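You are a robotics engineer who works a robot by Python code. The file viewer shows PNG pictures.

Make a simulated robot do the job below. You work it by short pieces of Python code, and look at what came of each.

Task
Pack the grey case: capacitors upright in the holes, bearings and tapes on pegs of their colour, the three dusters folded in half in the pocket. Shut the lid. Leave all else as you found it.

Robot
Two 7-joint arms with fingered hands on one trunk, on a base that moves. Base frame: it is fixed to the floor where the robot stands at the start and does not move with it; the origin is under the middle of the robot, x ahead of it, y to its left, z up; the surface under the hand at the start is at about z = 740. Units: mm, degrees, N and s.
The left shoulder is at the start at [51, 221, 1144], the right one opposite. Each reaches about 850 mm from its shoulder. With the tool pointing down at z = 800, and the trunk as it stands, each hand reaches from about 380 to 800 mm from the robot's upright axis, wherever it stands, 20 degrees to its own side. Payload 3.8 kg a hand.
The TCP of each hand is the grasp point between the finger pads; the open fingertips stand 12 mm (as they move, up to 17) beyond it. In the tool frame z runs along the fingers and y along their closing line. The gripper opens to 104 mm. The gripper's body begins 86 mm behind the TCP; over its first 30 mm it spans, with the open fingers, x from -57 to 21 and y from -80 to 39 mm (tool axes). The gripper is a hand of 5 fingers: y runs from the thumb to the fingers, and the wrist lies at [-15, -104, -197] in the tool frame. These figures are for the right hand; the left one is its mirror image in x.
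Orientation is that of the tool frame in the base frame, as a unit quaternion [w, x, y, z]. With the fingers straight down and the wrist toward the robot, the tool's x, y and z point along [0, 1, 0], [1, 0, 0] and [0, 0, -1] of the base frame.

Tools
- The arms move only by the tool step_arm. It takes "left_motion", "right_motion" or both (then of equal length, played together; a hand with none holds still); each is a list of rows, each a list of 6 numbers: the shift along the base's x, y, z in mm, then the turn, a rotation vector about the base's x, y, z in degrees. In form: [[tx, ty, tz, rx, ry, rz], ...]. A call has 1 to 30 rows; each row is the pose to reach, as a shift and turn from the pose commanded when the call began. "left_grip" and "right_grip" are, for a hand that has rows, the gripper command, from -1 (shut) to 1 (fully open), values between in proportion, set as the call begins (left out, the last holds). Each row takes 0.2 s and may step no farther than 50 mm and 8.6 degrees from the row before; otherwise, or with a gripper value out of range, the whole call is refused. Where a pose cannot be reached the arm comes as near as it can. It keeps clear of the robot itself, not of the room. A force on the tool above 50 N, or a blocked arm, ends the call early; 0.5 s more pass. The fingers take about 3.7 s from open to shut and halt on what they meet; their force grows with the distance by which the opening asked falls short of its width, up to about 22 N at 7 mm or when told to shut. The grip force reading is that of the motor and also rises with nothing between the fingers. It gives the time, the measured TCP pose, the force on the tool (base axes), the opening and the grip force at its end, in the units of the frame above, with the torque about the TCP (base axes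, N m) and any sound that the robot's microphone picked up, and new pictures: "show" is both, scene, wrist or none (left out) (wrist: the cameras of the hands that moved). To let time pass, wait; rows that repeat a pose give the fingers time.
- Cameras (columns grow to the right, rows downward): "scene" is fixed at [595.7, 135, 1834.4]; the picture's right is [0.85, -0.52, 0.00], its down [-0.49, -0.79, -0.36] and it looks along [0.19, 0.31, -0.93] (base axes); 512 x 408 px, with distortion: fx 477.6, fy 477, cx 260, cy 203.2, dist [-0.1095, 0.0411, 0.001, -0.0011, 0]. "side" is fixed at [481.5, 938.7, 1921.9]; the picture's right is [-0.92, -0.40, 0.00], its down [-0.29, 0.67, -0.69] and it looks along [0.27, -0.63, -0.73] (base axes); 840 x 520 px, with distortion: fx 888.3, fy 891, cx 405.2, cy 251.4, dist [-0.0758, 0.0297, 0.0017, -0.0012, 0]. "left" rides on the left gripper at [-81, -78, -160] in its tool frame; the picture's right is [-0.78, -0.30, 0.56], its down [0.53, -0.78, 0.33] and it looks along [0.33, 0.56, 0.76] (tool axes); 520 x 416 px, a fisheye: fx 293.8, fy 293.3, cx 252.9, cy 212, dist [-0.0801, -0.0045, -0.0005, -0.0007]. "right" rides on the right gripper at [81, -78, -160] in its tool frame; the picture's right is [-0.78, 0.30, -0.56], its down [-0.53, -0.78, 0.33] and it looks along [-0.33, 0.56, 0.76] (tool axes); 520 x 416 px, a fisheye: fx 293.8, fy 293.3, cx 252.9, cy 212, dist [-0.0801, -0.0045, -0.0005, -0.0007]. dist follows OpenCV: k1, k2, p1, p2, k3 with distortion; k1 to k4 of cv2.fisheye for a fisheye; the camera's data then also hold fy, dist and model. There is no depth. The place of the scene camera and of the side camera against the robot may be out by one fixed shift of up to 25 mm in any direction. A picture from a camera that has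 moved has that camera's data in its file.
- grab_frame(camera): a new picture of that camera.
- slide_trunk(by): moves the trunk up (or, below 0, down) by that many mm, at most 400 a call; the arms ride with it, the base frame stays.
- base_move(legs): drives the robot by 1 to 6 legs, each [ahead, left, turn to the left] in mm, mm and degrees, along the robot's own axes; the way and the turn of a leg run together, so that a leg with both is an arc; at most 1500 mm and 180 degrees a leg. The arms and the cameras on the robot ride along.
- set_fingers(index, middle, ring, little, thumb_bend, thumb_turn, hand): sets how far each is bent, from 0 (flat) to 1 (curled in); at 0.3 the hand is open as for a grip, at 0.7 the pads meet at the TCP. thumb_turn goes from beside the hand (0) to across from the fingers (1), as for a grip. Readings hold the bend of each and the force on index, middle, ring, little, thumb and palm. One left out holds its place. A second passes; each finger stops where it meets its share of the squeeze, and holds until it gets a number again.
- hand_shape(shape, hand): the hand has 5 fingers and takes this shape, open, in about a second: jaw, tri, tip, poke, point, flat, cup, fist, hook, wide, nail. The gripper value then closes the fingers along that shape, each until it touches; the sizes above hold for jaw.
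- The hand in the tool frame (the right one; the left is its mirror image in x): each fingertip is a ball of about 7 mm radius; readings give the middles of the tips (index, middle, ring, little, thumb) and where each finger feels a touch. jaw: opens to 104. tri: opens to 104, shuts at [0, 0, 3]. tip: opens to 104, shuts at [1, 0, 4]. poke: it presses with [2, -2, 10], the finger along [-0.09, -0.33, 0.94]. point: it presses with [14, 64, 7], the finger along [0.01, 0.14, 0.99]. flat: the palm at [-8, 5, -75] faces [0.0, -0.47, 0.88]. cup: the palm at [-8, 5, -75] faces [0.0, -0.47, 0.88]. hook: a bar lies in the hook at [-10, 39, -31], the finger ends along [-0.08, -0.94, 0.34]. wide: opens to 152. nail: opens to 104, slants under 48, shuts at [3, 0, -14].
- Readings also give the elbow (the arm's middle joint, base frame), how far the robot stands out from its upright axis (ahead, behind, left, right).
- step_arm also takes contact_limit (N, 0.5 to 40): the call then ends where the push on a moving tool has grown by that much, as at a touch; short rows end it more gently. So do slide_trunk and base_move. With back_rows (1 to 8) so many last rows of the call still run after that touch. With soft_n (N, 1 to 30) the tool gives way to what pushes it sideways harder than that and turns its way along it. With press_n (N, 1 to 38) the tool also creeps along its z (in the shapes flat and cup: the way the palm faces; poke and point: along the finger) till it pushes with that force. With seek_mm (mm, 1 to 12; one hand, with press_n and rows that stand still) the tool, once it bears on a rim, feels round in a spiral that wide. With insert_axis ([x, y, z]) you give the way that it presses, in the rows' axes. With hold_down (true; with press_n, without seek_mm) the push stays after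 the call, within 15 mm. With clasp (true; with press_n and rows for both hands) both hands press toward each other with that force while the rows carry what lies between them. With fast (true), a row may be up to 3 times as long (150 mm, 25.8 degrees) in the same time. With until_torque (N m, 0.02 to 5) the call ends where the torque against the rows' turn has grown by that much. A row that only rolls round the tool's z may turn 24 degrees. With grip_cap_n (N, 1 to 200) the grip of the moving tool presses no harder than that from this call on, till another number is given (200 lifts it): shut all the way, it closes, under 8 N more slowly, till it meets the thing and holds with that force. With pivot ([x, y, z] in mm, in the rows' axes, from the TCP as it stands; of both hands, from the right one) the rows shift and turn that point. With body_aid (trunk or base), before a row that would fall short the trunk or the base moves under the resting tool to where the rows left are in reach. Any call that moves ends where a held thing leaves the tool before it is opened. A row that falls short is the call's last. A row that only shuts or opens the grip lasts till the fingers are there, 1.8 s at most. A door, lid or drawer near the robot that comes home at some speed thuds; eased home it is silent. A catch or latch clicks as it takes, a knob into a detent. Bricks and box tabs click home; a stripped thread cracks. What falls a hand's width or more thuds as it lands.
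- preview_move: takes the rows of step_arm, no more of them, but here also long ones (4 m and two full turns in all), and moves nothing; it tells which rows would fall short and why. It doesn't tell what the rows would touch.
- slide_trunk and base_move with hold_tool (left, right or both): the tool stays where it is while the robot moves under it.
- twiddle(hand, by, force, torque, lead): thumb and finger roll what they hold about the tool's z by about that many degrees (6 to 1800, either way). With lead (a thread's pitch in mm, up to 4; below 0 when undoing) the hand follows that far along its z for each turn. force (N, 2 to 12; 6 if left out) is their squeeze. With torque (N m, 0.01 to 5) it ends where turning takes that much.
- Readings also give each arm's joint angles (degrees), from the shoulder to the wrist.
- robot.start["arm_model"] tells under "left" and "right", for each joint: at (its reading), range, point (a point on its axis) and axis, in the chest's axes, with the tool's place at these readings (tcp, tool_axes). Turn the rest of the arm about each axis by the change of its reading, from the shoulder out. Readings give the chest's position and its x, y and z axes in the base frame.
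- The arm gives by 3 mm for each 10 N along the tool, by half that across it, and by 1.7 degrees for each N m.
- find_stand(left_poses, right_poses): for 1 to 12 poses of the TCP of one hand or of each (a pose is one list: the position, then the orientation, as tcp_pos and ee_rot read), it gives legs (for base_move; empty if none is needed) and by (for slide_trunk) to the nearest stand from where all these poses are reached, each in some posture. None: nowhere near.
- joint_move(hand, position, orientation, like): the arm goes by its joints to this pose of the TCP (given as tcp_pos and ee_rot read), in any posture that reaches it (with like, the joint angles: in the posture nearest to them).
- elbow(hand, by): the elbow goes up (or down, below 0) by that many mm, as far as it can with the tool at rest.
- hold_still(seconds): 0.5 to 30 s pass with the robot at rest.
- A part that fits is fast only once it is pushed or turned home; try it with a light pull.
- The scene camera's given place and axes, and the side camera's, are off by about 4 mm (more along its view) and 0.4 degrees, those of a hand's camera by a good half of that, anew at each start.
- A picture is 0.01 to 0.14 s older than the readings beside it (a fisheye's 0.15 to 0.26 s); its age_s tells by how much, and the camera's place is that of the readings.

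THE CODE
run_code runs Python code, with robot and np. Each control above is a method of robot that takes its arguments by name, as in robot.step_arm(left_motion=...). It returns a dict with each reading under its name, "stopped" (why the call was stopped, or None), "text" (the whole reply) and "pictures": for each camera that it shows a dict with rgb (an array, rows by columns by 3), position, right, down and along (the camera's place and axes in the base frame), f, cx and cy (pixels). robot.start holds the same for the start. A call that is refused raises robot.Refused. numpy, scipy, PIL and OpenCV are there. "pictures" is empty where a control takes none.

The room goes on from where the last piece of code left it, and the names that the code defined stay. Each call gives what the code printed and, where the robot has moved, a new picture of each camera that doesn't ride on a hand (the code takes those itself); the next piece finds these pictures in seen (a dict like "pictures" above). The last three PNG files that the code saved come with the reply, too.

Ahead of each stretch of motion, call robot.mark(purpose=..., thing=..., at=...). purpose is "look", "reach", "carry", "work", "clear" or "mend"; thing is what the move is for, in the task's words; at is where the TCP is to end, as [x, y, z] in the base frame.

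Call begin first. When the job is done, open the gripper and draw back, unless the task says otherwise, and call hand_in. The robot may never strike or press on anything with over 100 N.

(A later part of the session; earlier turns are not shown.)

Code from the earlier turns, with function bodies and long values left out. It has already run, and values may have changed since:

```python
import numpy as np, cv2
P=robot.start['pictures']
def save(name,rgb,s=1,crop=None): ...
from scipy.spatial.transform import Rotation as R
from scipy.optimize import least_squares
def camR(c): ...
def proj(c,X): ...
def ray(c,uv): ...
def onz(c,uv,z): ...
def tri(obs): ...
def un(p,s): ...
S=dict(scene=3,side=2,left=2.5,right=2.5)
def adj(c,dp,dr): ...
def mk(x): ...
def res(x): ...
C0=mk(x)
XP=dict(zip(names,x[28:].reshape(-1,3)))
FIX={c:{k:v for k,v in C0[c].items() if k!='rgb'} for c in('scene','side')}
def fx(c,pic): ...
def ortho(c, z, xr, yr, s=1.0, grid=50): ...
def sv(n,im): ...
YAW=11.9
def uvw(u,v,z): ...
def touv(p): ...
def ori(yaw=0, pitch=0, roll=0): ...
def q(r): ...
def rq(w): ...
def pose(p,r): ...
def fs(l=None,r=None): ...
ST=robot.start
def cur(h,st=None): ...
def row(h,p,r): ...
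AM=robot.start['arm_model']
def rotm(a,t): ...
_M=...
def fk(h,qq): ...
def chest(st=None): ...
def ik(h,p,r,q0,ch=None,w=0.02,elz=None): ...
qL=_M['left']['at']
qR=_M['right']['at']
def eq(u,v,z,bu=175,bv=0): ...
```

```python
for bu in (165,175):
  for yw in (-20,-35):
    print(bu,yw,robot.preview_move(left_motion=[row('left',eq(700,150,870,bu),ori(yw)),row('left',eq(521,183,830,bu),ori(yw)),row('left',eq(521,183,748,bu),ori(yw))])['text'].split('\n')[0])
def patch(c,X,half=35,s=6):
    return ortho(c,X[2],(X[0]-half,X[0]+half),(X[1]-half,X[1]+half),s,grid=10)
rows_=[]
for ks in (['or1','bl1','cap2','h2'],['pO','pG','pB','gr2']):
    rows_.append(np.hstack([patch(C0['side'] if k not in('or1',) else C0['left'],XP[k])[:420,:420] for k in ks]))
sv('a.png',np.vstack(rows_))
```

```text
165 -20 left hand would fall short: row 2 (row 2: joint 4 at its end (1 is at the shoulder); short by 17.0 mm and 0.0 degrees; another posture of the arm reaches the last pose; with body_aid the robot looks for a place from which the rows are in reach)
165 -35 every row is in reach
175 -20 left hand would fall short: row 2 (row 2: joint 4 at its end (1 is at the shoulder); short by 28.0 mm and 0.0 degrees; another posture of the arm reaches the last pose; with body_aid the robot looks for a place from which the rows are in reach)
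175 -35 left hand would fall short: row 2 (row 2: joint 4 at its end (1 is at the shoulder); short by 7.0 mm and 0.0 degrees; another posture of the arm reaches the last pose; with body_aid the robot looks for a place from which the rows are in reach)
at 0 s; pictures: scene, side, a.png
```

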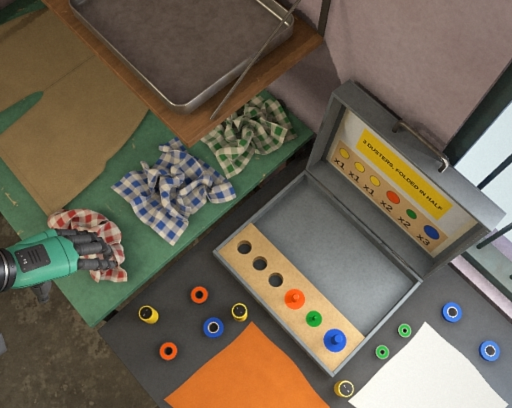

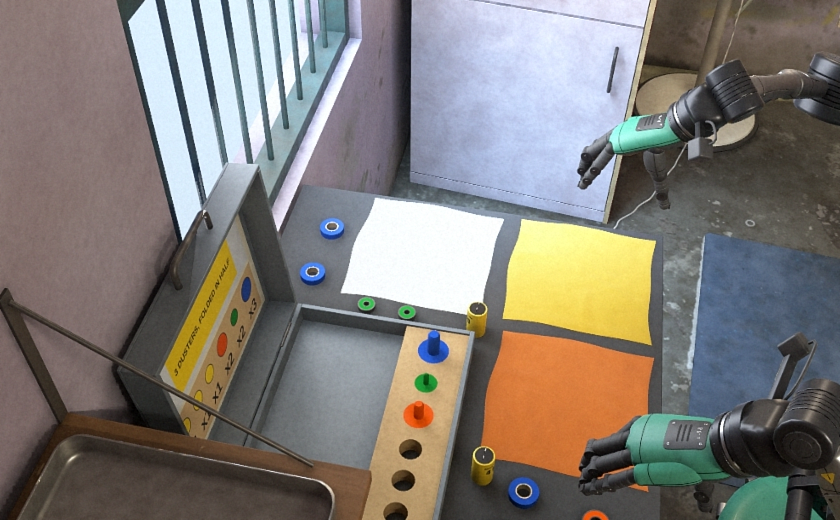

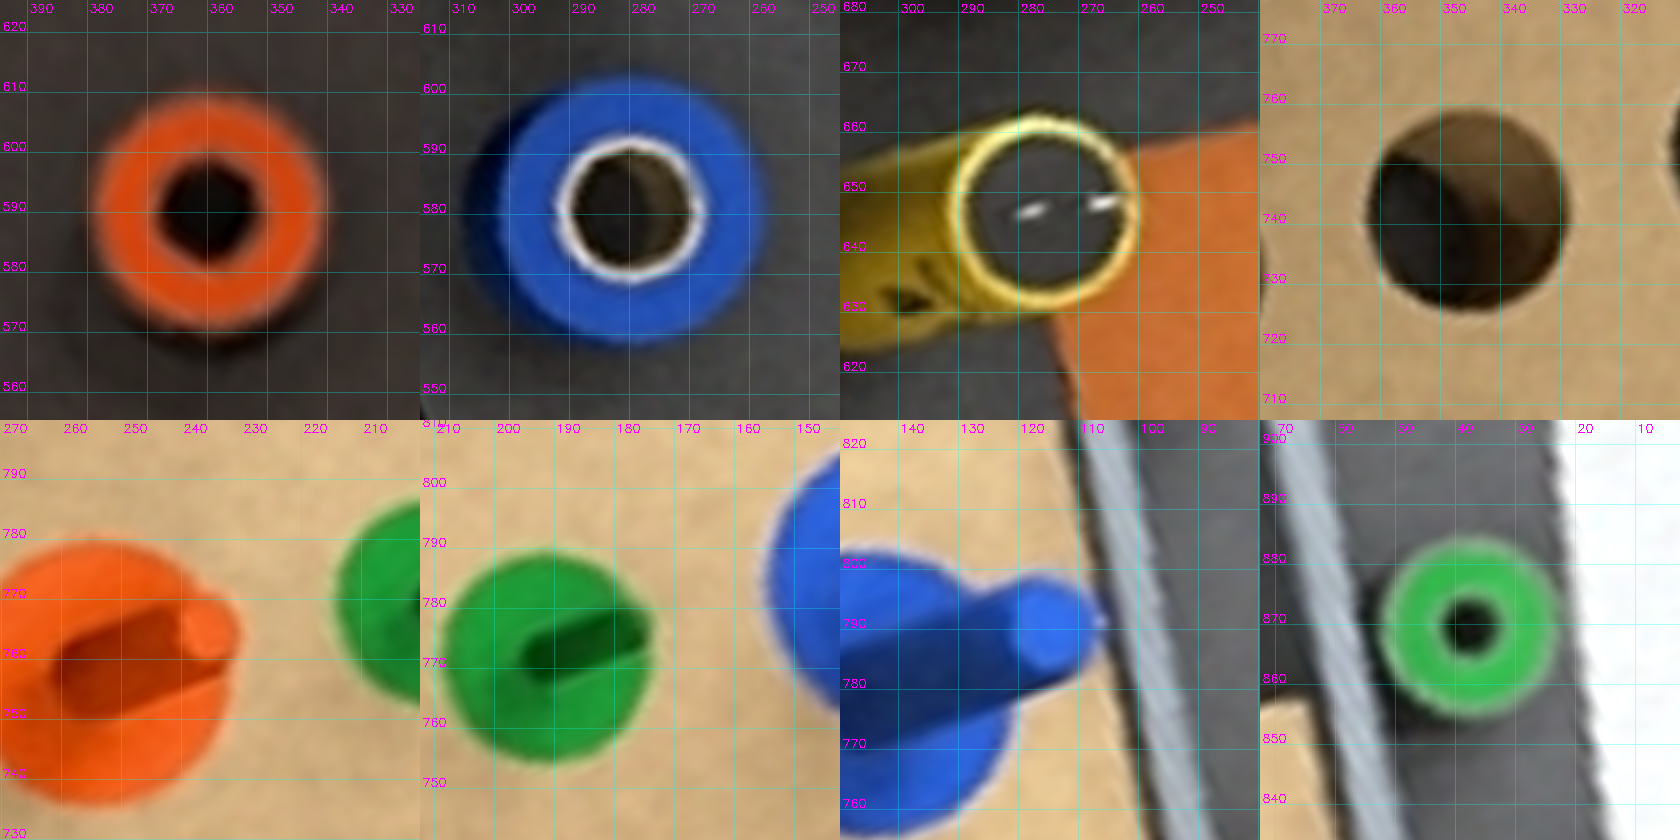

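```python
def upd(o):
    global ST
    if 'left_tcp_pos' in o: ST=o
    return o
def brief(o,h=None):
    s='t=%.1f stop=%s'%(o['time_s'],o['stopped'])
    for k in ([h] if h else ['left','right']):
        s+='\n %s uvz %s F %s gap %s gf %s ff %s j %s'%(k,touv(np.array(o[k+'_tcp_pos'])),o[k+'_contact_force'],o[k+'_finger_gap'],o[k+'_grasp_force'],o[k+'_finger forces'],np.round(o[k+'_joint angles']).astype(int).tolist())
    for k in o:
        if 'sound' in k or 'heard' in k: s+='\n %s %s'%(k,o[k])
    print(s)
def leg_to(u,v,hd=YAW):
    x,y,h=ST['robot x, y, heading'];t=uvw(u,v,0)[:2]-np.array([x,y]);d=hd-h
    a=np.radians(h+d/2);k=1 if abs(d)<1e-3 else np.radians(d/2)/np.sin(np.radians(d/2))
    return [float(k*(np.cos(a)*t[0]+np.sin(a)*t[1])),float(k*(-np.sin(a)*t[0]+np.cos(a)*t[1])),float(d)]
lg=leg_to(172,-35);print(lg)
robot.mark(purpose='reach',thing='capacitor',at=[647,275,790])
o=upd(robot.base_move(legs=[lg]));print(o['text'])
```

```text
[179.00375446561745, -14.507060489624234, 11.9]
time_s: 2.5
left_tcp_pos: [520.6, 493.1, 1084.5]
left_ee_rot: [-0.001, 0.631, 0.776, -0.006]
left_contact_force: [0.0, 0.1, -0.2]
left_torque: [-0.01, -0.01, -0.01]
left_finger_gap: 103.7
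left_grasp_force: 0.0
left_shape: jaw
left_bend: [0.3, 0.3, 0.3, 0.3, 0.3, 0.97]
left_finger forces: [0.1, 0.0, 0.1, 0.0, 0.0, 0.0]
left_fingertips: [[-5.8, 57.9, 2.8], [11.8, 58.7, 4.1], [28.1, 59.9, -0.1], [42.4, 56.8, -18.3], [0.2, -59.5, 1.7]]
left_joint angles: [23.5, 68.2, 23.4, 117.7, 72.5, -99.7, 17.9]
left_elbow: [178.1, 511.1, 1057.0]
right_tcp_pos: [748.5, 68.9, 1057.5]
right_ee_rot: [0.0, 0.629, 0.778, 0.004]
right_contact_force: [0.0, -0.3, -0.1]
right_torque: [0.04, 0.0, 0.02]
right_finger_gap: 103.7
right_grasp_force: 0.1
right_shape: jaw
right_bend: [0.3, 0.3, 0.3, 0.3, 0.3, 0.97]
right_finger forces: [0.0, 0.0, 0.1, 0.1, 0.0, 0.1]
right_fingertips: [[5.4, 57.1, 2.7], [-11.4, 58.5, 3.6], [-28.3, 59.2, -0.3], [-43.1, 57.0, -19.8], [-0.2, -59.5, 1.6]]
right_joint angles: [91.9, 28.7, -64.2, 98.0, -126.9, 95.4, -121.5]
right_elbow: [563.1, -259.9, 1126.0]
trunk travel left (down, up): [-222.0, 234.0]
robot x, y, heading: [179.5, 0.5, 11.8]
stands out: [650.0, 360.0, 570.0, 410.0]
chest position: [192.4, 7.0, 1149.2]
chest axes: [[0.968, 0.2047, -0.1453], [-0.2069, 0.9784, -0.0001], [0.1421, 0.0301, 0.9894]]
at 2 s; pictures: scene, side
```

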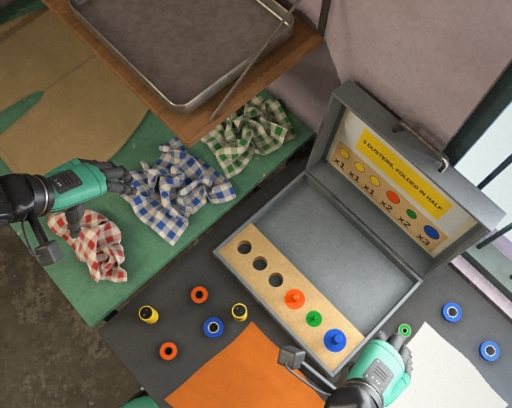

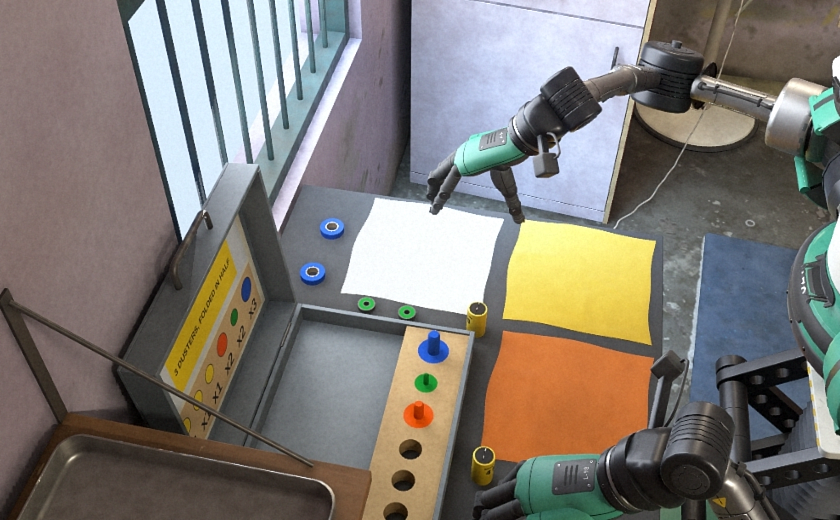

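```python
def grab(c):
    o=robot.grab_frame(camera=c);p=o['pictures'][c]
    return fx(c,p) if c in FIX else p
L1=grab('left');R1=grab('right');S1=grab('side')
save('left.png',L1['rgb'],2.5);save('right.png',R1['rgb'],2.5);save('c.png',S1['rgb'],4,(600,200,840,520))
```

```text
at 2 s; pictures: left.png, right.png, c.png
```

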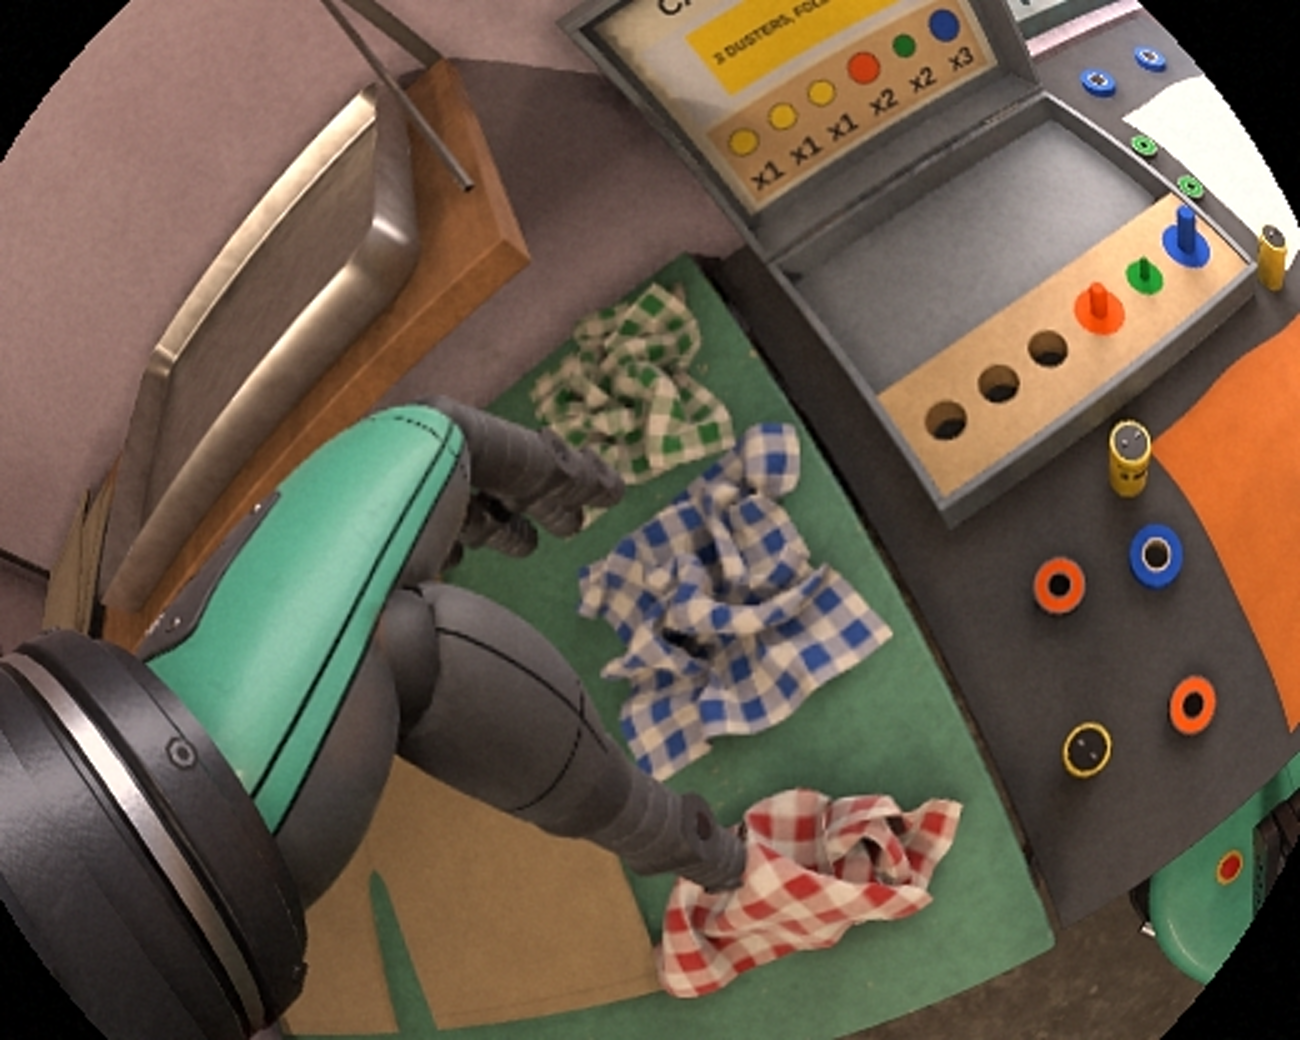

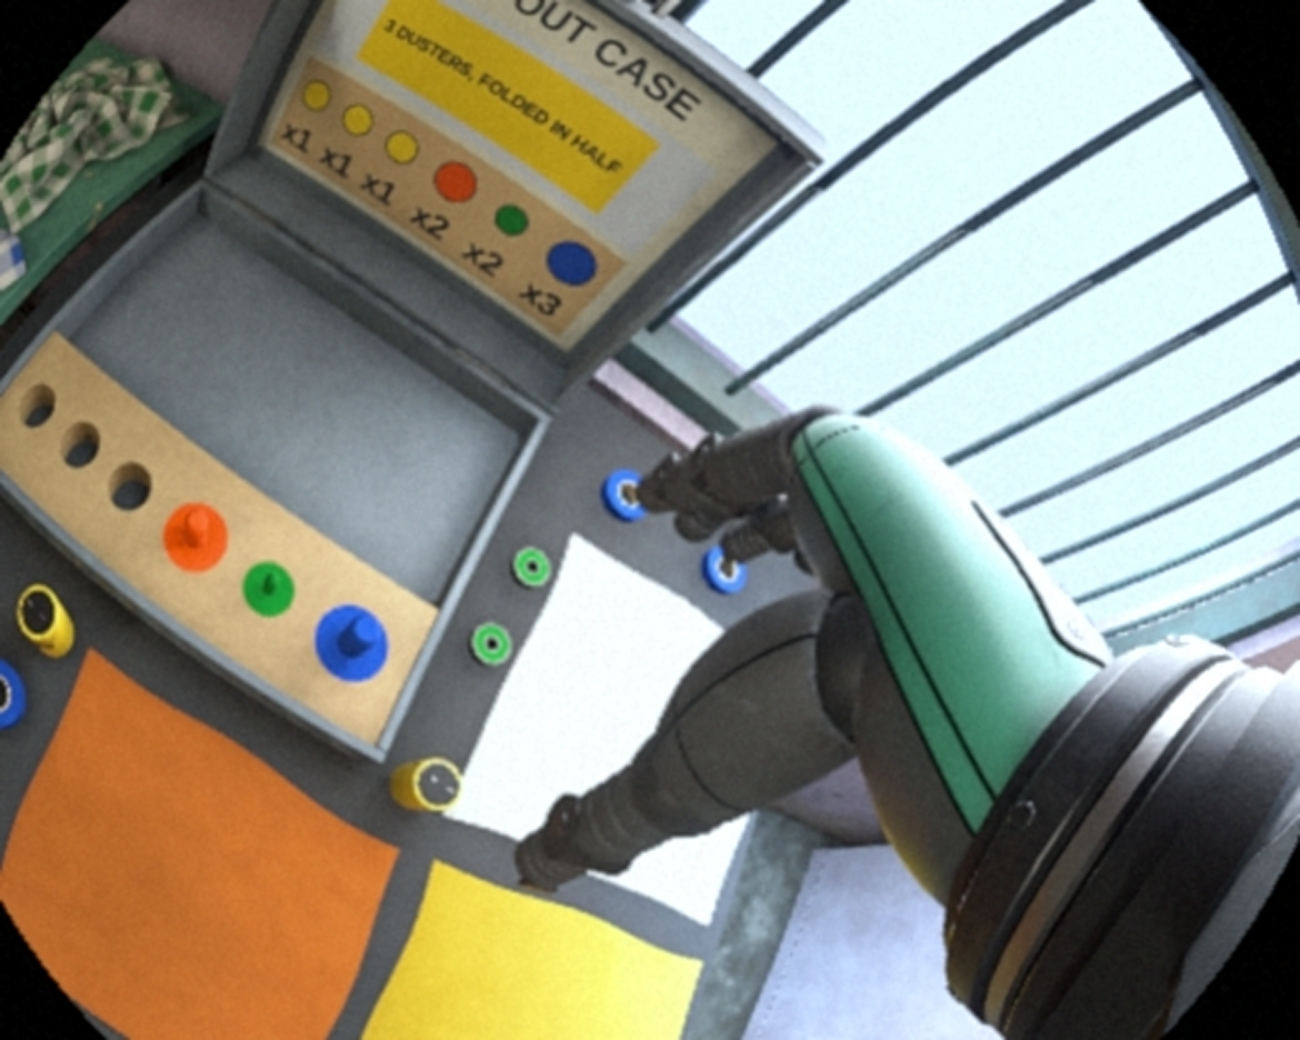

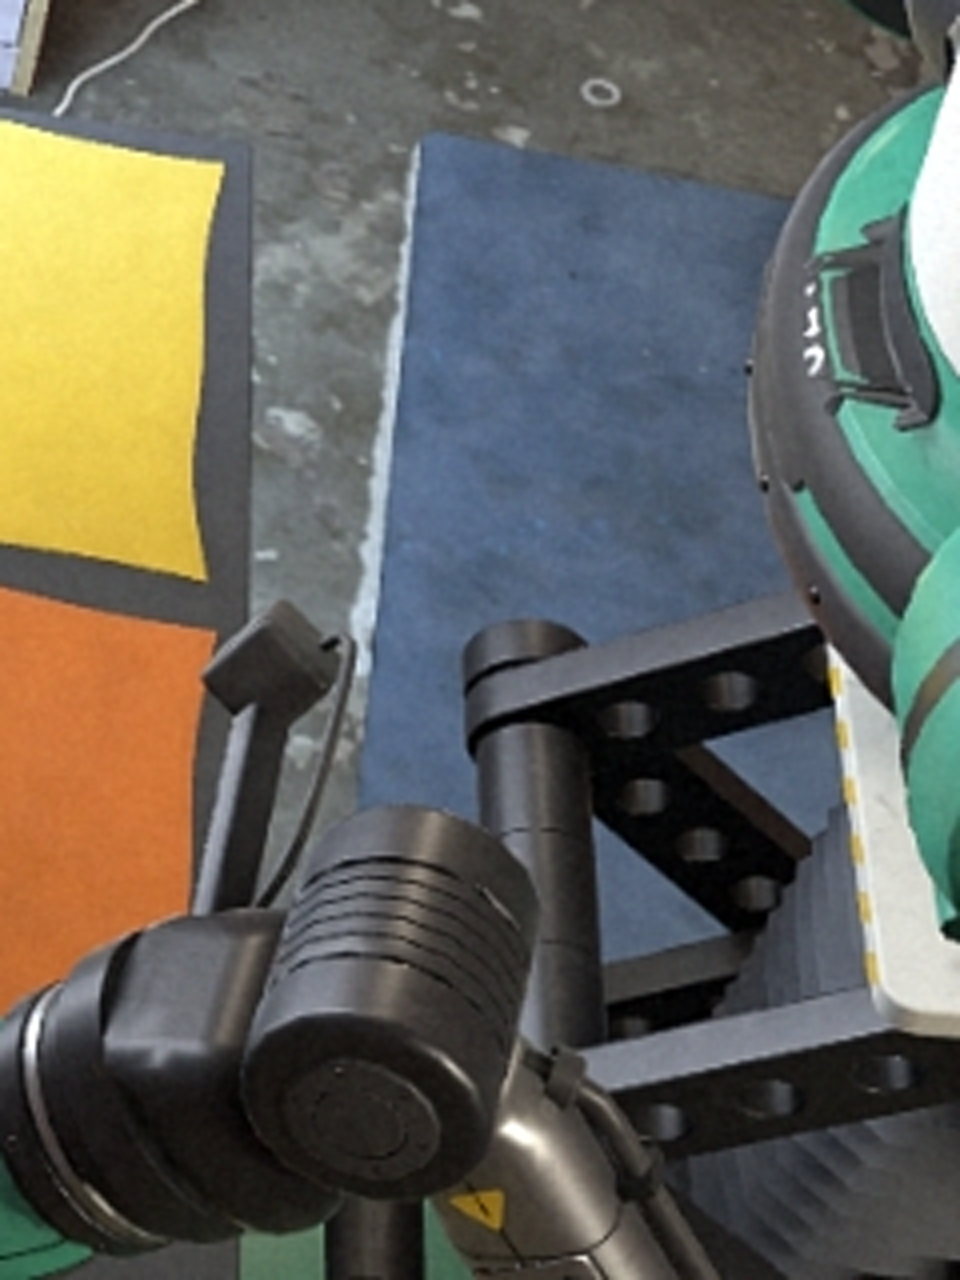

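```python
obsL={'or1':(1059,584),'or2':(1193,705),'bl1':(1156,554),'cap1':(1087,750),'cap2':(1130,439),'h1':(945,419),'h2':(998,383),'h3':(1048,348),'gr1':(1144,146),'gr2':(1190,186)}
obsR={'gr1':(532,567),'gr2':(491,644),'cap3':(438,784),'cap2':(38,606),'h1':(37,404),'h2':(80,444),'h3':(130,486),'w_a':(573,534),'o_c':(399,851),'y_a':(434,860)}
for c,ob in((L1,obsL),(R1,obsR)):
    for k,uv in ob.items(): print(k,touv(onz(c,un(uv,2.5),XP[k][2])[0])-touv(XP[k]))
    print()
from scipy.interpolate import CubicSpline, PchipInterpolator
from scipy.spatial.transform import Slerp
CMD={}
def cmdpose(h): return CMD.get(h) or cur(h)
def path(h,wps,r1=None,vmax=42,rmax=7.5,n=None,blend=25):
    # rounded polyline through wps, eased; returns list of (p,r)
    p0,r0=cmdpose(h);r1=r0 if r1 is None else r1
    W=[p0]+[np.array(w,float) for w in wps];D=[W[0]]
    for i in range(1,len(W)-1):
        a,b,c=W[i-1],W[i],W[i+1];la=np.linalg.norm(b-a);lc=np.linalg.norm(c-b)
        d=min(blend,la*0.5,lc*0.5);A=b+(a-b)/max(la,1e-6)*d;B=b+(c-b)/max(lc,1e-6)*d
        for t in np.linspace(0,1,9): D.append((1-t)**2*A+2*t*(1-t)*b+t*t*B)
    D.append(W[-1]);D=np.array(D);s=np.r_[0,np.cumsum(np.linalg.norm(np.diff(D,axis=0),axis=1)+1e-9)]
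    ang=np.degrees((r1*r0.inv()).magnitude())
    if n is None: n=max(2,int(np.ceil(max(s[-1]/vmax,ang/rmax)))+1)
    w=np.ones(n);
    if n>2: w[0]=0.6;w[-1]=0.45
    f=np.cumsum(w)/w.sum();sl=Slerp([0,1],R.concatenate([r0,r1]))
    return [(np.array([np.interp(t*s[-1],s,D[:,k]) for k in range(3)]),sl(min(t,1))) for t in f]
def rows_of(h,PS):
    p0,r0=cmdpose(h)
    return [[float(a) for a in np.r_[p-p0,(r*r0.inv()).as_rotvec(degrees=True)]] for p,r in PS]
def run(paths,grip=None,check=True,quiet=False,**kw):
    a={h+'_motion':rows_of(h,PS) for h,PS in paths.items()}
    if check:
        t=robot.preview_move(**a)['text'].split('\n')[0]
        if 'every row is in reach' not in t: raise Exception(t)
    if grip is not None:
        for h in paths:
            g=grip[h] if isinstance(grip,dict) else grip
            if g is not None: a[h+'_grip']=float(g)
    o=upd(robot.step_arm(**a,**kw))
    for h,PS in paths.items():
        if o['stopped'] or 'press_n' in kw or 'soft_n' in kw: CMD.pop(h,None)
        else: CMD[h]=PS[-1]
    if not quiet: brief(o,list(paths)[0] if len(paths)==1 else None)
    return o
def go(h,wps,r1=None,grip=None,vmax=42,n=None,blend=25,**kw):
    return run({h:path(h,wps,r1,vmax=vmax,n=n,blend=blend)},grip,**kw)
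def gv(gap): return 2*gap/104.-1
qf=np.array(ST['right_joint angles']);qf=np.r_[qf[:4],qf[4]+180,-qf[5],qf[6]+180]
for (u,v,z,yw) in [(738,-132,850,25),(738,-132,785,25),(797,133,860,25),(797,133,790,25)]:
    for q0 in (qf,np.array([45,35,-30,85,30,-65,20.])):
        s=ik('right',uvw(u,v,z),ori(YAW+yw),q0);print(s[0],s[1],touv(s[2][3]))
```

```text
or1 [-0.8 -0.7  0. ]
or2 [-0.8  0.   0. ]
bl1 [-0.3 -0.5  0. ]
cap1 [-0.9  0.9  0. ]
cap2 [ 0.2 -0.6  0. ]
h1 [-1.7  0.  -0. ]
h2 [-1.6 -0.2  0. ]
h3 [-1.6 -0.5  0. ]
gr1 [-4.7  2.2  0. ]
gr2 [-2.   1.2  0. ]

gr1 [4.6 2.4 0. ]
gr2 [4.1 2.8 0. ]
cap3 [4.1 2.2 0. ]
cap2 [6.1 3.5 0. ]
h1 [ 4.1  2.8 -0. ]
h2 [3.8 2.4 0. ]
h3 [4.2 2.3 0. ]
w_a [4.4 2.3 0. ]
o_c [4.3 2.4 0. ]
y_a [5.2 2.6 0. ]

[ 71.4  44.9 -72.9 102.2  51.2 -59.7  34.5] 0.008161346756996394 [ 435.4 -439.9 1048.6]
[ 44.7  30.  -37.9 102.2  36.5 -75.8  16.6] 0.001954577251409617 [ 403.5 -384.1  946.6]
[ 67.3  43.2 -77.4  97.3  45.8 -52.   36.2] 0.00879436883510386 [ 432.2 -432.5 1029.3]
[ 39.8  29.3 -40.   97.3  32.9 -67.   15.2] 0.0012243306332020264 [ 386.2 -380.4  930.3]
[ 81.2  -8.6 -76.9  49.5  45.9 -59.4  36.8] 0.02237787128671661 [ 502.9 -181.8 1066.1]
[ 67.2 -15.8 -47.9  49.5  19.1 -66.8  23.8] 0.017785402111952436 [ 474.8 -153.4 1018.3]
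[ 75.7 -12.1 -79.4  40.5  43.3 -50.9  35.8] 0.03287946809043722 [ 489.1 -164.3 1041. ]
[ 63.5 -17.8 -48.6  40.5  16.3 -56.7  23.2] 0.025576460931304792 [ 462.8 -143.2 1004.8]
at 2 s; pictures: none, as the robot has not moved
```

```python
T={k:touv(v) for k,v in XP.items()}
robot.mark(purpose='reach',thing='capacitor',at=[float(a) for a in uvw(735,-134,785)])
o=upd(robot.hand_shape(shape='tri',hand='right'));print(o['right_fingertips'],o['right_finger_gap'],o['right_bend'])
o=go('right',[uvw(735,-134.5,840)],ori(YAW+20),grip=gv(58),vmax=32)
print(o['right_fingertips'],o['right_bend'])
R2=grab('right');save('right.png',R2['rgb'],2.5)
```

```text
[[7.7, 58.0, 3.6], [-8.7, 59.7, 3.7], [-25.1, -7.0, -51.7], [-36.7, -9.4, -56.3], [-0.2, -59.5, 1.6]] 102.1 [0.31, 0.3, 0.93, 0.92, 0.3, 0.97]
t=5.6 stop=None
 right uvz [ 734.9 -134.6  840.1] F [0.0, 0.2, -0.1] gap 58.7 gf 0.0 ff [0.1, 0.1, 0.1, 0.0, 0.0, 0.0] j [70, 45, -74, 103, -133, 61, -138]
[[9.3, 35.8, 4.0], [-9.6, 36.1, 4.6], [-25.0, -7.2, -55.6], [-37.2, -8.2, -62.3], [-0.1, -37.4, 3.0]] [0.47, 0.47, 0.95, 0.96, 0.47, 1.0]
at 6 s; pictures: scene, side, right.png
```

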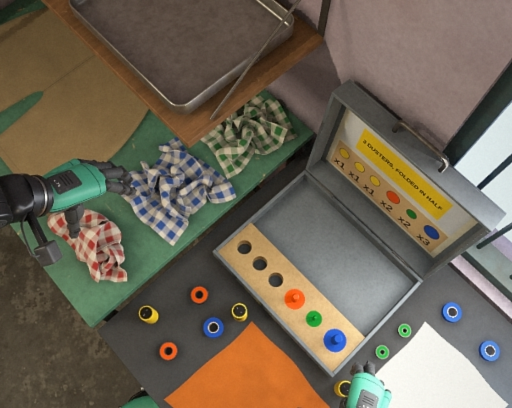

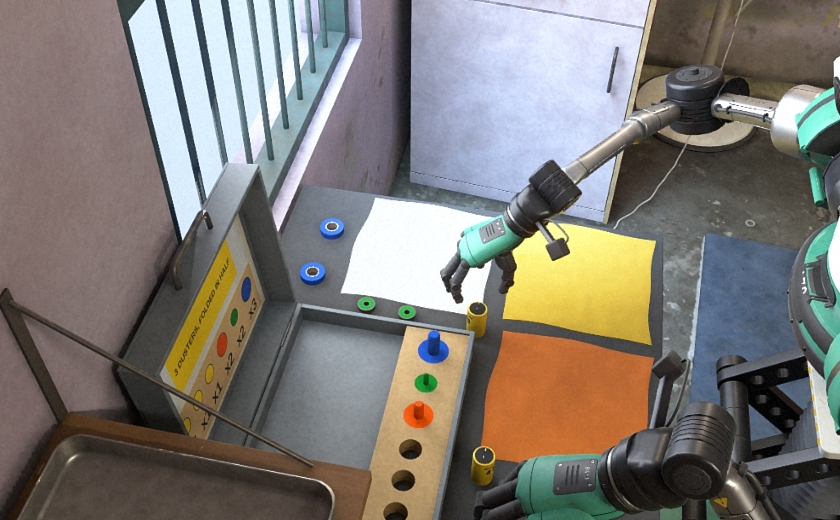

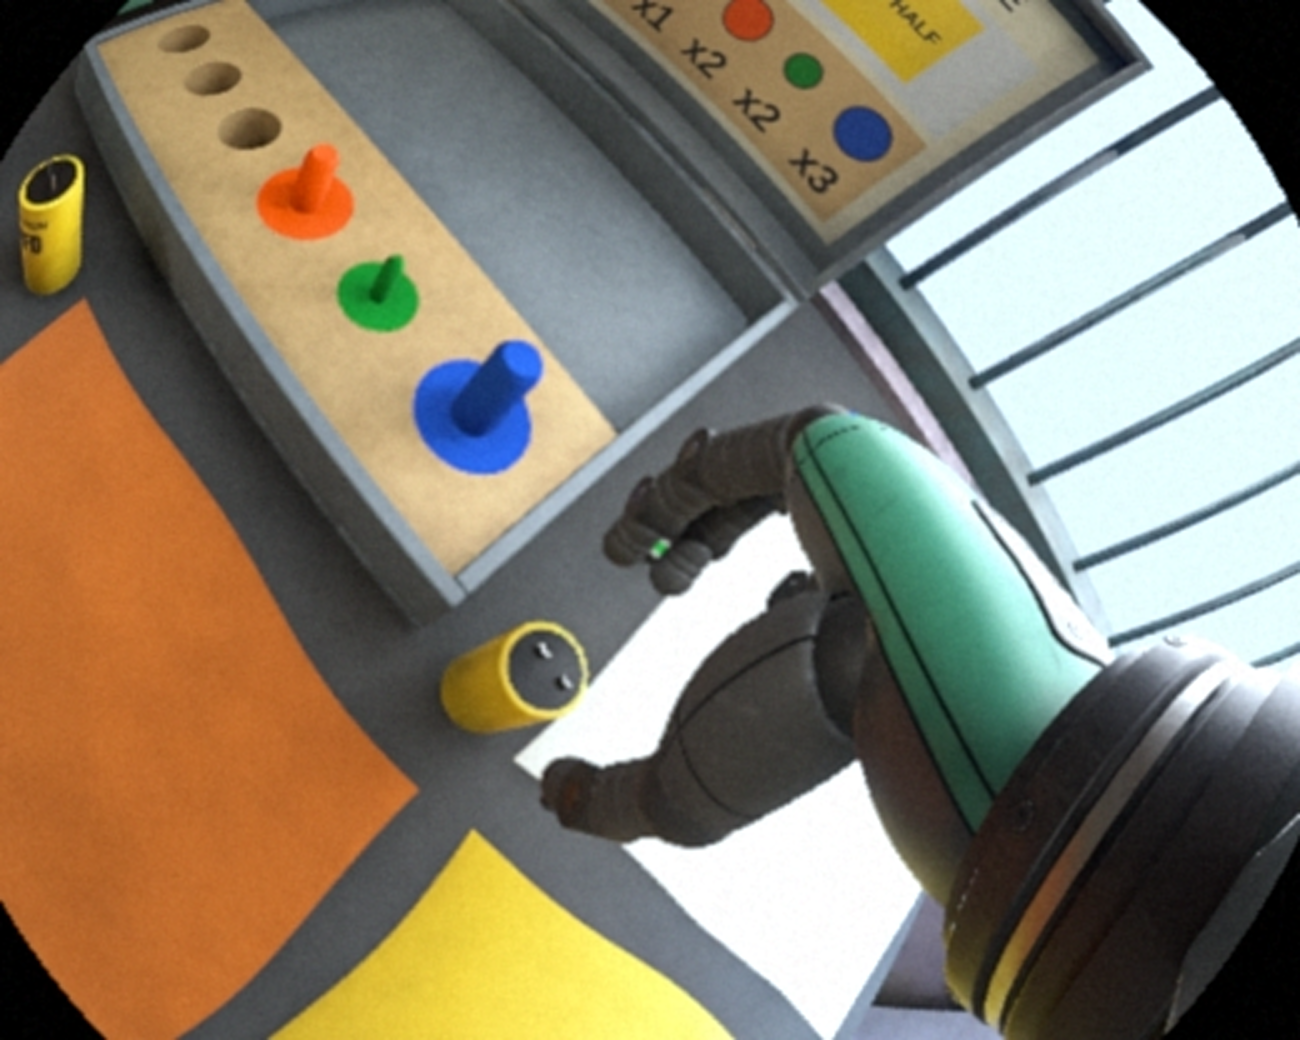

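```python
from scipy.ndimage import map_coordinates, gaussian_filter1d
def lin(rgb): return rgb.astype(float)
def edges(c,X,r,w=2.5,n=72,ang=None,Rm=None,mode=None,thr=6):
    th=np.radians(np.arange(n)*360/n) if ang is None else np.radians(np.linspace(ang[0],ang[1],n))
    ds=np.arange(-w-1,w+1.01,0.1);img=lin(c['rgb']);out=[]
    for t in th:
        d=np.array([np.cos(t),np.sin(t),0.]); d=d if Rm is None else Rm@d
        uv=proj(c,X+np.outer(r+ds,d))
        if uv.min()<2 or uv[:,0].max()>img.shape[1]-3 or uv[:,1].max()>img.shape[0]-3: continue
        pr=np.stack([map_coordinates(img[...,k],[uv[:,1],uv[:,0]],order=1) for k in range(3)],1)
        pxs=np.linalg.norm(uv[-1]-uv[0])/len(ds)
        g=gaussian_filter1d(pr,0.6/pxs,axis=0,order=1,mode='nearest')/pxs
        m=np.linalg.norm(g,axis=1) if mode is None else g@np.array(mode,float)/np.linalg.norm(mode)
        i=10+np.argmax(m[10:-10])
        if i in(10,len(ds)-11) or m[i]<thr: continue
        out.append(uv[i])
    return np.array(out)
def fitc(c,X,r,fixr=False,it=2,w=2.5,**k):
    X=np.array(X,float)
    for i in range(it):
        E=edges(c,X,r,w=w if i==0 else min(w,1.6),**k);Pw=onz(c,E,X[2])[:,:2]
        f=lambda a:np.linalg.norm(Pw-a[:2],axis=1)-(r if fixr else a[2])
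        s=least_squares(f,[X[0],X[1],r],loss='cauchy',f_scale=0.25)
        X[:2]=s.x[:2];r=r if fixr else s.x[2]
    good=np.abs(s.fun)<0.6
    return X,r,E[good],(int(good.sum()),round(float(np.std(s.fun[good])),2))
def draw(c,circ,s=4,crop=None,ptsl=None):
    im=cv2.resize(c['rgb'],None,fx=s,fy=s,interpolation=cv2.INTER_CUBIC)
    for X,r in circ:
        t=np.linspace(0,2*np.pi,48,endpoint=False);uv=proj(c,np.array(X)+r*np.stack([np.cos(t),np.sin(t),0*t],1))
        for p in (uv+0.5)*s-0.5: cv2.circle(im,(int(round(p[0])),int(round(p[1]))),1,(255,0,255),-1)
    if ptsl is not None:
        for p in (np.array(ptsl)+0.5)*s-0.5: cv2.circle(im,(int(round(p[0])),int(round(p[1]))),1,(0,255,255),-1)
    if crop: im=im[crop[1]*s:crop[3]*s,crop[0]*s:crop[2]*s]
    return im
BZ=772.5
BD={'h1':(uvw(797,235.7,BZ),16.8),'h2':(uvw(797,184.3,BZ),16.8),'h3':(uvw(797,132.7,BZ),16.8),'dO':(uvw(797,72.4,BZ),22.5),'dG':(uvw(797,13.4,BZ),17.5),'dB':(uvw(797,-50.6,BZ),24.5)}
views={'scene':C0['scene'],'side':C0['side'],'L0':P['left'],'R0':P['right'],'L1':L1,'R1':R1,'R2':R2}
ED={}
for vn,c in views.items():
    for k,(X,r) in BD.items():
        off=uvw(4,2.5,0) if vn[0]=='R' else 0
        try:
            X2,r2,E,qy=fitc(c,X+off,r,w=4,it=3);print(vn,k,touv(X2),round(r2,2),qy)
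            if qy[0]>30: ED[vn,k]=E
        except Exception as e: print(vn,k,'fail')
def tips(h,st=None):
    st=st or ST;p,r=cur(h,st);return p+r.apply(np.array(st[h+'_fingertips']))
def drawtips(c,h,im,s):
    for X in tips(h):
        uv=(proj(c,X)[0]+0.5)*s-0.5;rad=7/np.linalg.norm(X-c['position'])*c['f']*s
        cv2.circle(im,(int(round(uv[0])),int(round(uv[1]))),int(round(rad)),(0,255,255),1)
    return im
Xc,rc,E,qy=fitc(R2,uvw(740,-131,797),15.5,w=4,it=3,mode=(-1,-1,1));print(touv(Xc),rc,qy)
im=drawtips(R2,'right',draw(R2,[(Xc,rc)],6),6);sv('a.png',im[160*6:350*6,160*6:340*6])
```

```text
scene h1 [797.3 236.7 772.5] 16.49 (70, 0.22)
scene h2 [797.3 184.8 772.5] 16.5 (72, 0.25)
scene h3 [797.  132.7 772.5] 16.39 (72, 0.21)
scene dO [797.   73.  772.5] 22.58 (72, 0.15)
scene dG [796.9  13.4 772.5] 17.48 (72, 0.13)
scene dB [796.7 -50.4 772.5] 24.49 (72, 0.13)
side h1 [797.6 236.6 772.5] 16.99 (43, 0.14)
side h2 [797.5 184.5 772.5] 16.83 (72, 0.12)
side h3 [797.4 132.7 772.5] 16.83 (72, 0.17)
side dO [797.1  72.7 772.5] 22.75 (65, 0.16)
side dG [796.9  12.8 772.5] 17.68 (70, 0.16)
side dB [796.7 -50.9 772.5] 24.73 (63, 0.17)
L0 h1 [795.2 234.6 772.5] 16.57 (72, 0.27)
L0 h2 [795.  182.8 772.5] 16.33 (66, 0.23)
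L0 h3 [794.5 131.1 772.5] 16.42 (71, 0.22)
L0 dO [794.4  71.6 772.5] 22.5 (65, 0.2)
L0 dG [794.2  12.  772.5] 17.54 (67, 0.21)
L0 dB [793.9 -51.6 772.5] 24.55 (62, 0.21)
R0 h1 [802.3 240.3 772.5] 16.35 (72, 0.16)
R0 h2 [802.3 188.1 772.5] 16.26 (71, 0.23)
R0 h3 [802.3 135.7 772.5] 16.28 (72, 0.21)
R0 dO [802.   75.8 772.5] 22.4 (69, 0.16)
R0 dG [801.9  15.5 772.5] 17.31 (70, 0.14)
R0 dB [801.9 -48.6 772.5] 24.54 (68, 0.18)
L1 h1 [796.3 235.5 772.5] 16.38 (72, 0.22)
L1 h2 [796.2 183.9 772.5] 16.56 (72, 0.22)
L1 h3 [795.9 132.3 772.5] 16.55 (71, 0.22)
L1 dO [795.6  72.7 772.5] 22.5 (64, 0.2)
L1 dG [795.4  13.2 772.5] 17.49 (66, 0.24)
L1 dB [795.  -50.4 772.5] 24.51 (64, 0.24)
R1 h1 [801.4 239.8 772.5] 16.38 (72, 0.23)
R1 h2 [801.2 187.7 772.5] 16.46 (72, 0.23)
R1 h3 [801.2 135.7 772.5] 16.37 (70, 0.17)
R1 dO [801.1  75.9 772.5] 22.6 (72, 0.16)
R1 dG [800.9  16.  772.5] 17.33 (72, 0.13)
R1 dB [800.8 -47.8 772.5] 24.42 (72, 0.12)
R2 h1 [801.2 243.9 772.5] 16.32 (62, 0.29)
R2 h2 [800.8 191.5 772.5] 16.65 (68, 0.24)
R2 h3 [800.7 138.9 772.5] 16.71 (69, 0.26)
R2 dO [800.4  78.4 772.5] 22.92 (63, 0.15)
R2 dG [800.1  17.8 772.5] 17.79 (67, 0.16)
R2 dB [799.8 -46.9 772.5] 24.86 (61, 0.15)
[ 739.7 -129.9  797. ] 16.054202189791962 (70, 0.18)
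at 6 s; pictures: a.png
```

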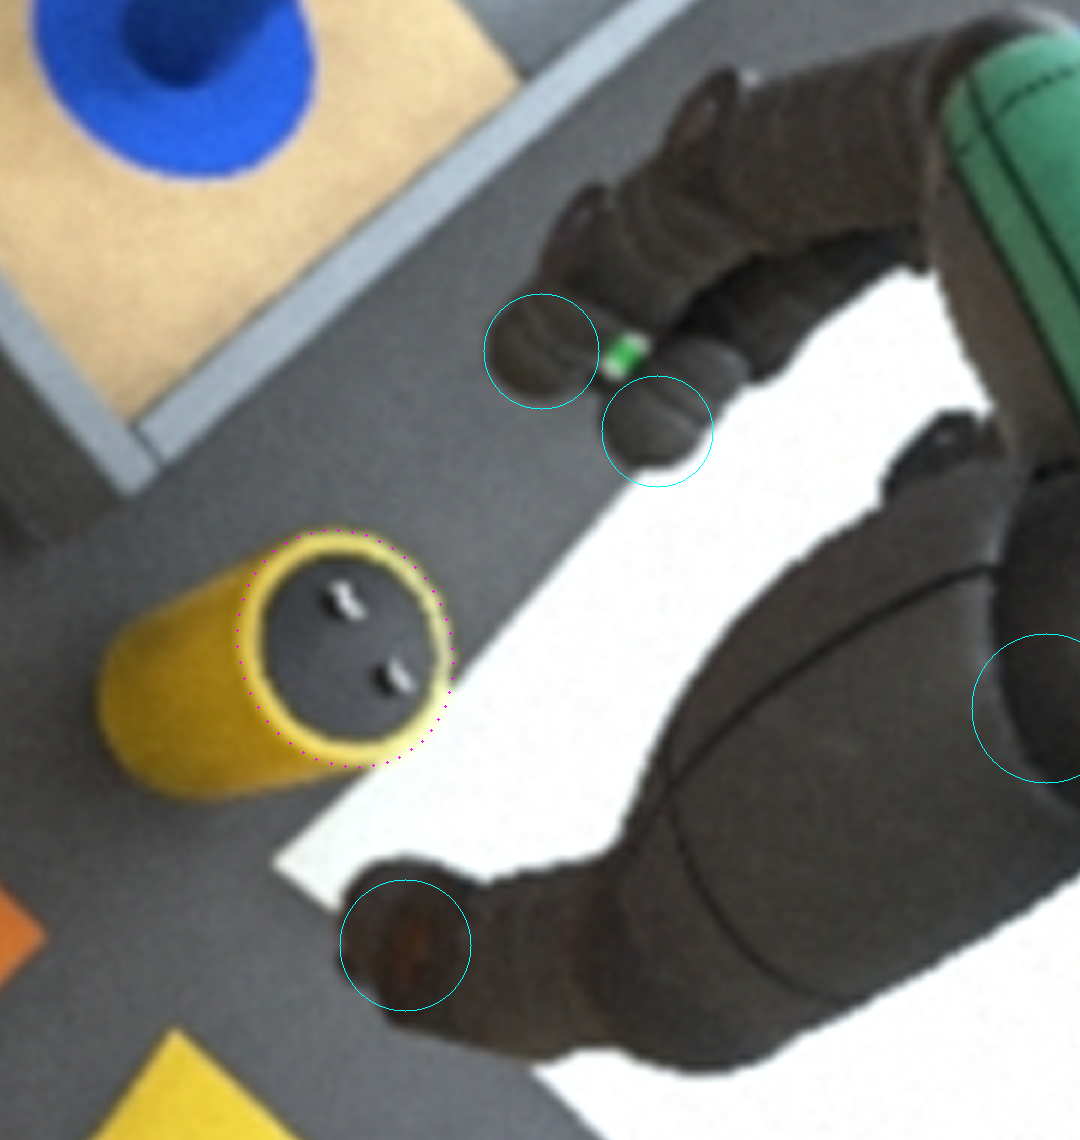

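```python
BV={'h1':236.6,'h2':184.6,'h3':132.7,'dO':72.8,'dG':13.1,'dB':-50.6}
BR={'h1':16.5,'h2':16.5,'h3':16.5,'dO':22.55,'dG':17.5,'dB':24.5}
def boardfit(c,keys,off=(0,0,0),w=4,verbose=True,zprior=None):
    # returns offset (du,dv,dz) and yaw of the board in this picture's told frame
    x=np.array(list(off)+[0.]);vm=np.mean([BV[k] for k in keys])
    cen=lambda x,k:uvw(797+x[0]-np.radians(x[3])*(BV[k]-vm),BV[k]+x[1],BZ+x[2])
    for it in range(3):
        Es={}
        for k in keys:
            E=edges(c,cen(x,k),BR[k],w=w if it==0 else 1.8)
            if len(E)>12: Es[k]=E
        def f(x):
            r=[np.linalg.norm((onz(c,E,BZ+x[2])-cen(x,k))[:,:2],axis=1)-BR[k] for k,E in Es.items()]
            r.append([0.3*x[3],(0.03*(x[2]-off[2]) if zprior is None else 1.0*(x[2]-zprior))])
            return np.concatenate(r)
        s=least_squares(f,x,loss='cauchy',f_scale=0.3);x=s.x
    if verbose: print('board',np.round(x,2).tolist(),'n',int((np.abs(s.fun)<0.6).sum()),'of',len(s.fun),'sd %.2f'%np.std(s.fun[np.abs(s.fun)<0.6]))
    return x,{k:cen(x,k) for k in BV}
xb,Bc=boardfit(R2,['h3','dO','dG','dB'],(3,5,0))
zc=798.5+xb[2]
Xc,rc,E,qy=fitc(R2,np.r_[Xc[:2],zc],16,w=3,it=3,mode=(-1,-1,1));print(touv(Xc),rc,qy)
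BIAS={'right':np.array([0.7,1.3,0]),'left':np.array([0,0,0.])}
rr=cmdpose('right')[1]
g=Xc-rr.apply(BIAS['right']);g[2]=zc-12;print(touv(g))
robot.mark(purpose='reach',thing='capacitor',at=[float(a) for a in g])
go('right',[np.r_[g[:2],g[2]+25],g],grip=gv(48),vmax=22)
def close(h,cap=15,**kw):
    p=cmdpose(h)
    return run({h:[p]},grip=-1,check=False,grip_cap_n=cap,**kw)
o=close('right');print(o['right_fingertips'])
R3=grab('right');save('right.png',R3['rgb'],5,(160,160,360,360))
```

```text
board [0.89, 3.22, 3.2, -0.27] n 256 of 276 sd 0.18
[ 737.2 -128.9  801.7] 15.68170569042169 (70, 0.17)
[ 736.3 -130.   789.7]
t=6.8 stop=None
 right uvz [ 736.2 -130.   789.5] F [-0.4, -0.1, 0.5] gap 47.8 gf 0.0 ff [0.1, 0.0, 0.0, 0.1, 0.1, 0.0] j [66, 42, -76, 99, -138, 56, -137]
t=8.7 stop=None
 right uvz [ 736.6 -129.8  789.3] F [0.1, -0.6, 0.2] gap 25.8 gf 14.8 ff [6.1, 6.8, 0.0, 0.0, 13.1, 0.0] j [66, 42, -76, 99, -138, 56, -137]
[[8.5, 18.9, 4.2], [-8.7, 19.0, 3.7], [-24.8, -7.3, -59.8], [-36.6, -7.7, -66.3], [-0.9, -20.9, 2.6]]
at 9 s; pictures: scene, side, right.png
```

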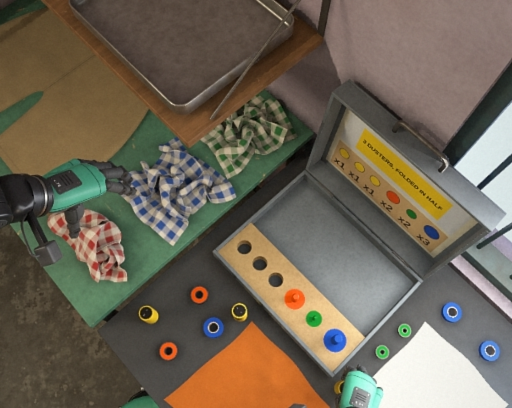

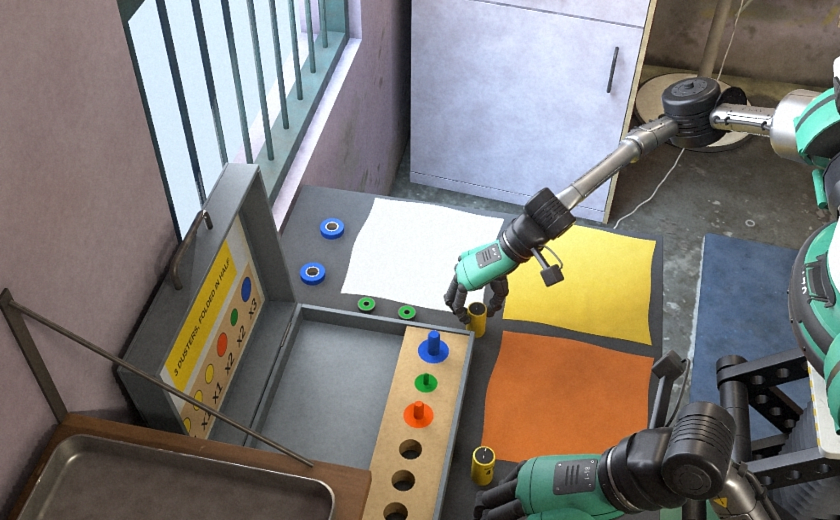

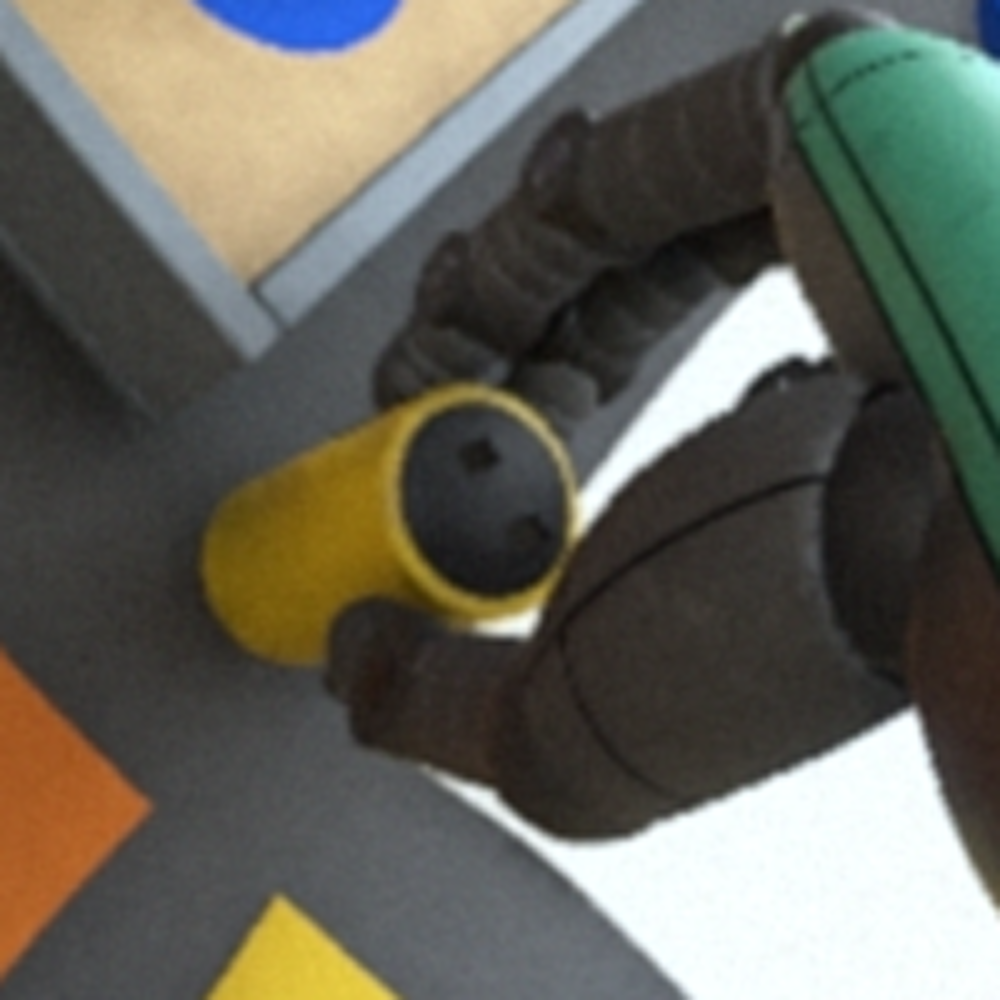

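```python
xb3,_=boardfit(R3,['dO','dG','dB'],(1,3,3))
def intool(h,X): 
    p,r=cur(h);return r.inv().apply(np.array(X)-p)
for z in (799.7,801.7,803.7):
    X,r_,E,qy=fitc(R3,np.r_[Xc[:2],z],13.2,w=2,it=3,mode=(1,1,-0.3));print('inner',touv(X),round(r_,2),qy,intool('right',X))
    X,r_,E,qy=fitc(R2,np.r_[Xc[:2],z],13.2,w=2,it=3,mode=(1,1,-0.3));print('inner R2',touv(X),round(r_,2),qy)
def camang(c,X): 
    d=np.array(c['position'])-X;return np.degrees(np.arctan2(d[1],d[0]))
a=camang(R3,Xc)
X,r_,E,qy=fitc(R3,np.r_[Xc[:2],741.7],15.6,fixr=True,w=3,it=3,mode=(-1,-1,1),ang=(a-75,a+75),n=40);print('bottom',touv(X),qy,intool('right',X))
robot.mark(purpose='carry',thing='capacitor',at=[float(a) for a in uvw(798,136,795)])
p=touv(cur('right')[0])
o=go('right',[uvw(p[0],p[1],882),uvw(770,20,884),uvw(797,135,868),uvw(797,135.3,838)],ori(YAW+20),vmax=40,blend=35)
R4=grab('right');save('right.png',R4['rgb'],2.5)
```

```text
board [0.6, 2.75, 2.92, -0.3] n 193 of 198 sd 0.16
inner [ 738.7 -128.6  799.7] 13.02 (71, 0.13) [  0.4   2.4 -10.4]
inner R2 [ 738.4 -129.4  799.7] 13.0 (72, 0.12)
inner [ 737.3 -128.   801.7] 12.85 (71, 0.13) [  1.5   1.3 -12.4]
inner R2 [ 737.4 -129.   801.7] 12.87 (72, 0.12)
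inner [ 735.9 -127.3  803.7] 12.68 (71, 0.13) [  2.5   0.2 -14.4]
inner R2 [ 736.4 -128.5  803.7] 12.74 (72, 0.12)
bottom [ 740.2 -129.6  741.7] (40, 0.11) [-1.1  3.5 47.6]
t=11.4 stop=None
 right uvz [797.2 135.3 838.2] F [-0.1, 0.1, -0.5] gap 25.5 gf 15.1 ff [6.2, 6.7, 0.1, 0.0, 13.0, 0.1] j [85, -11, -88, 46, -128, 56, -134]
at 11 s; pictures: scene, side, right.png
```

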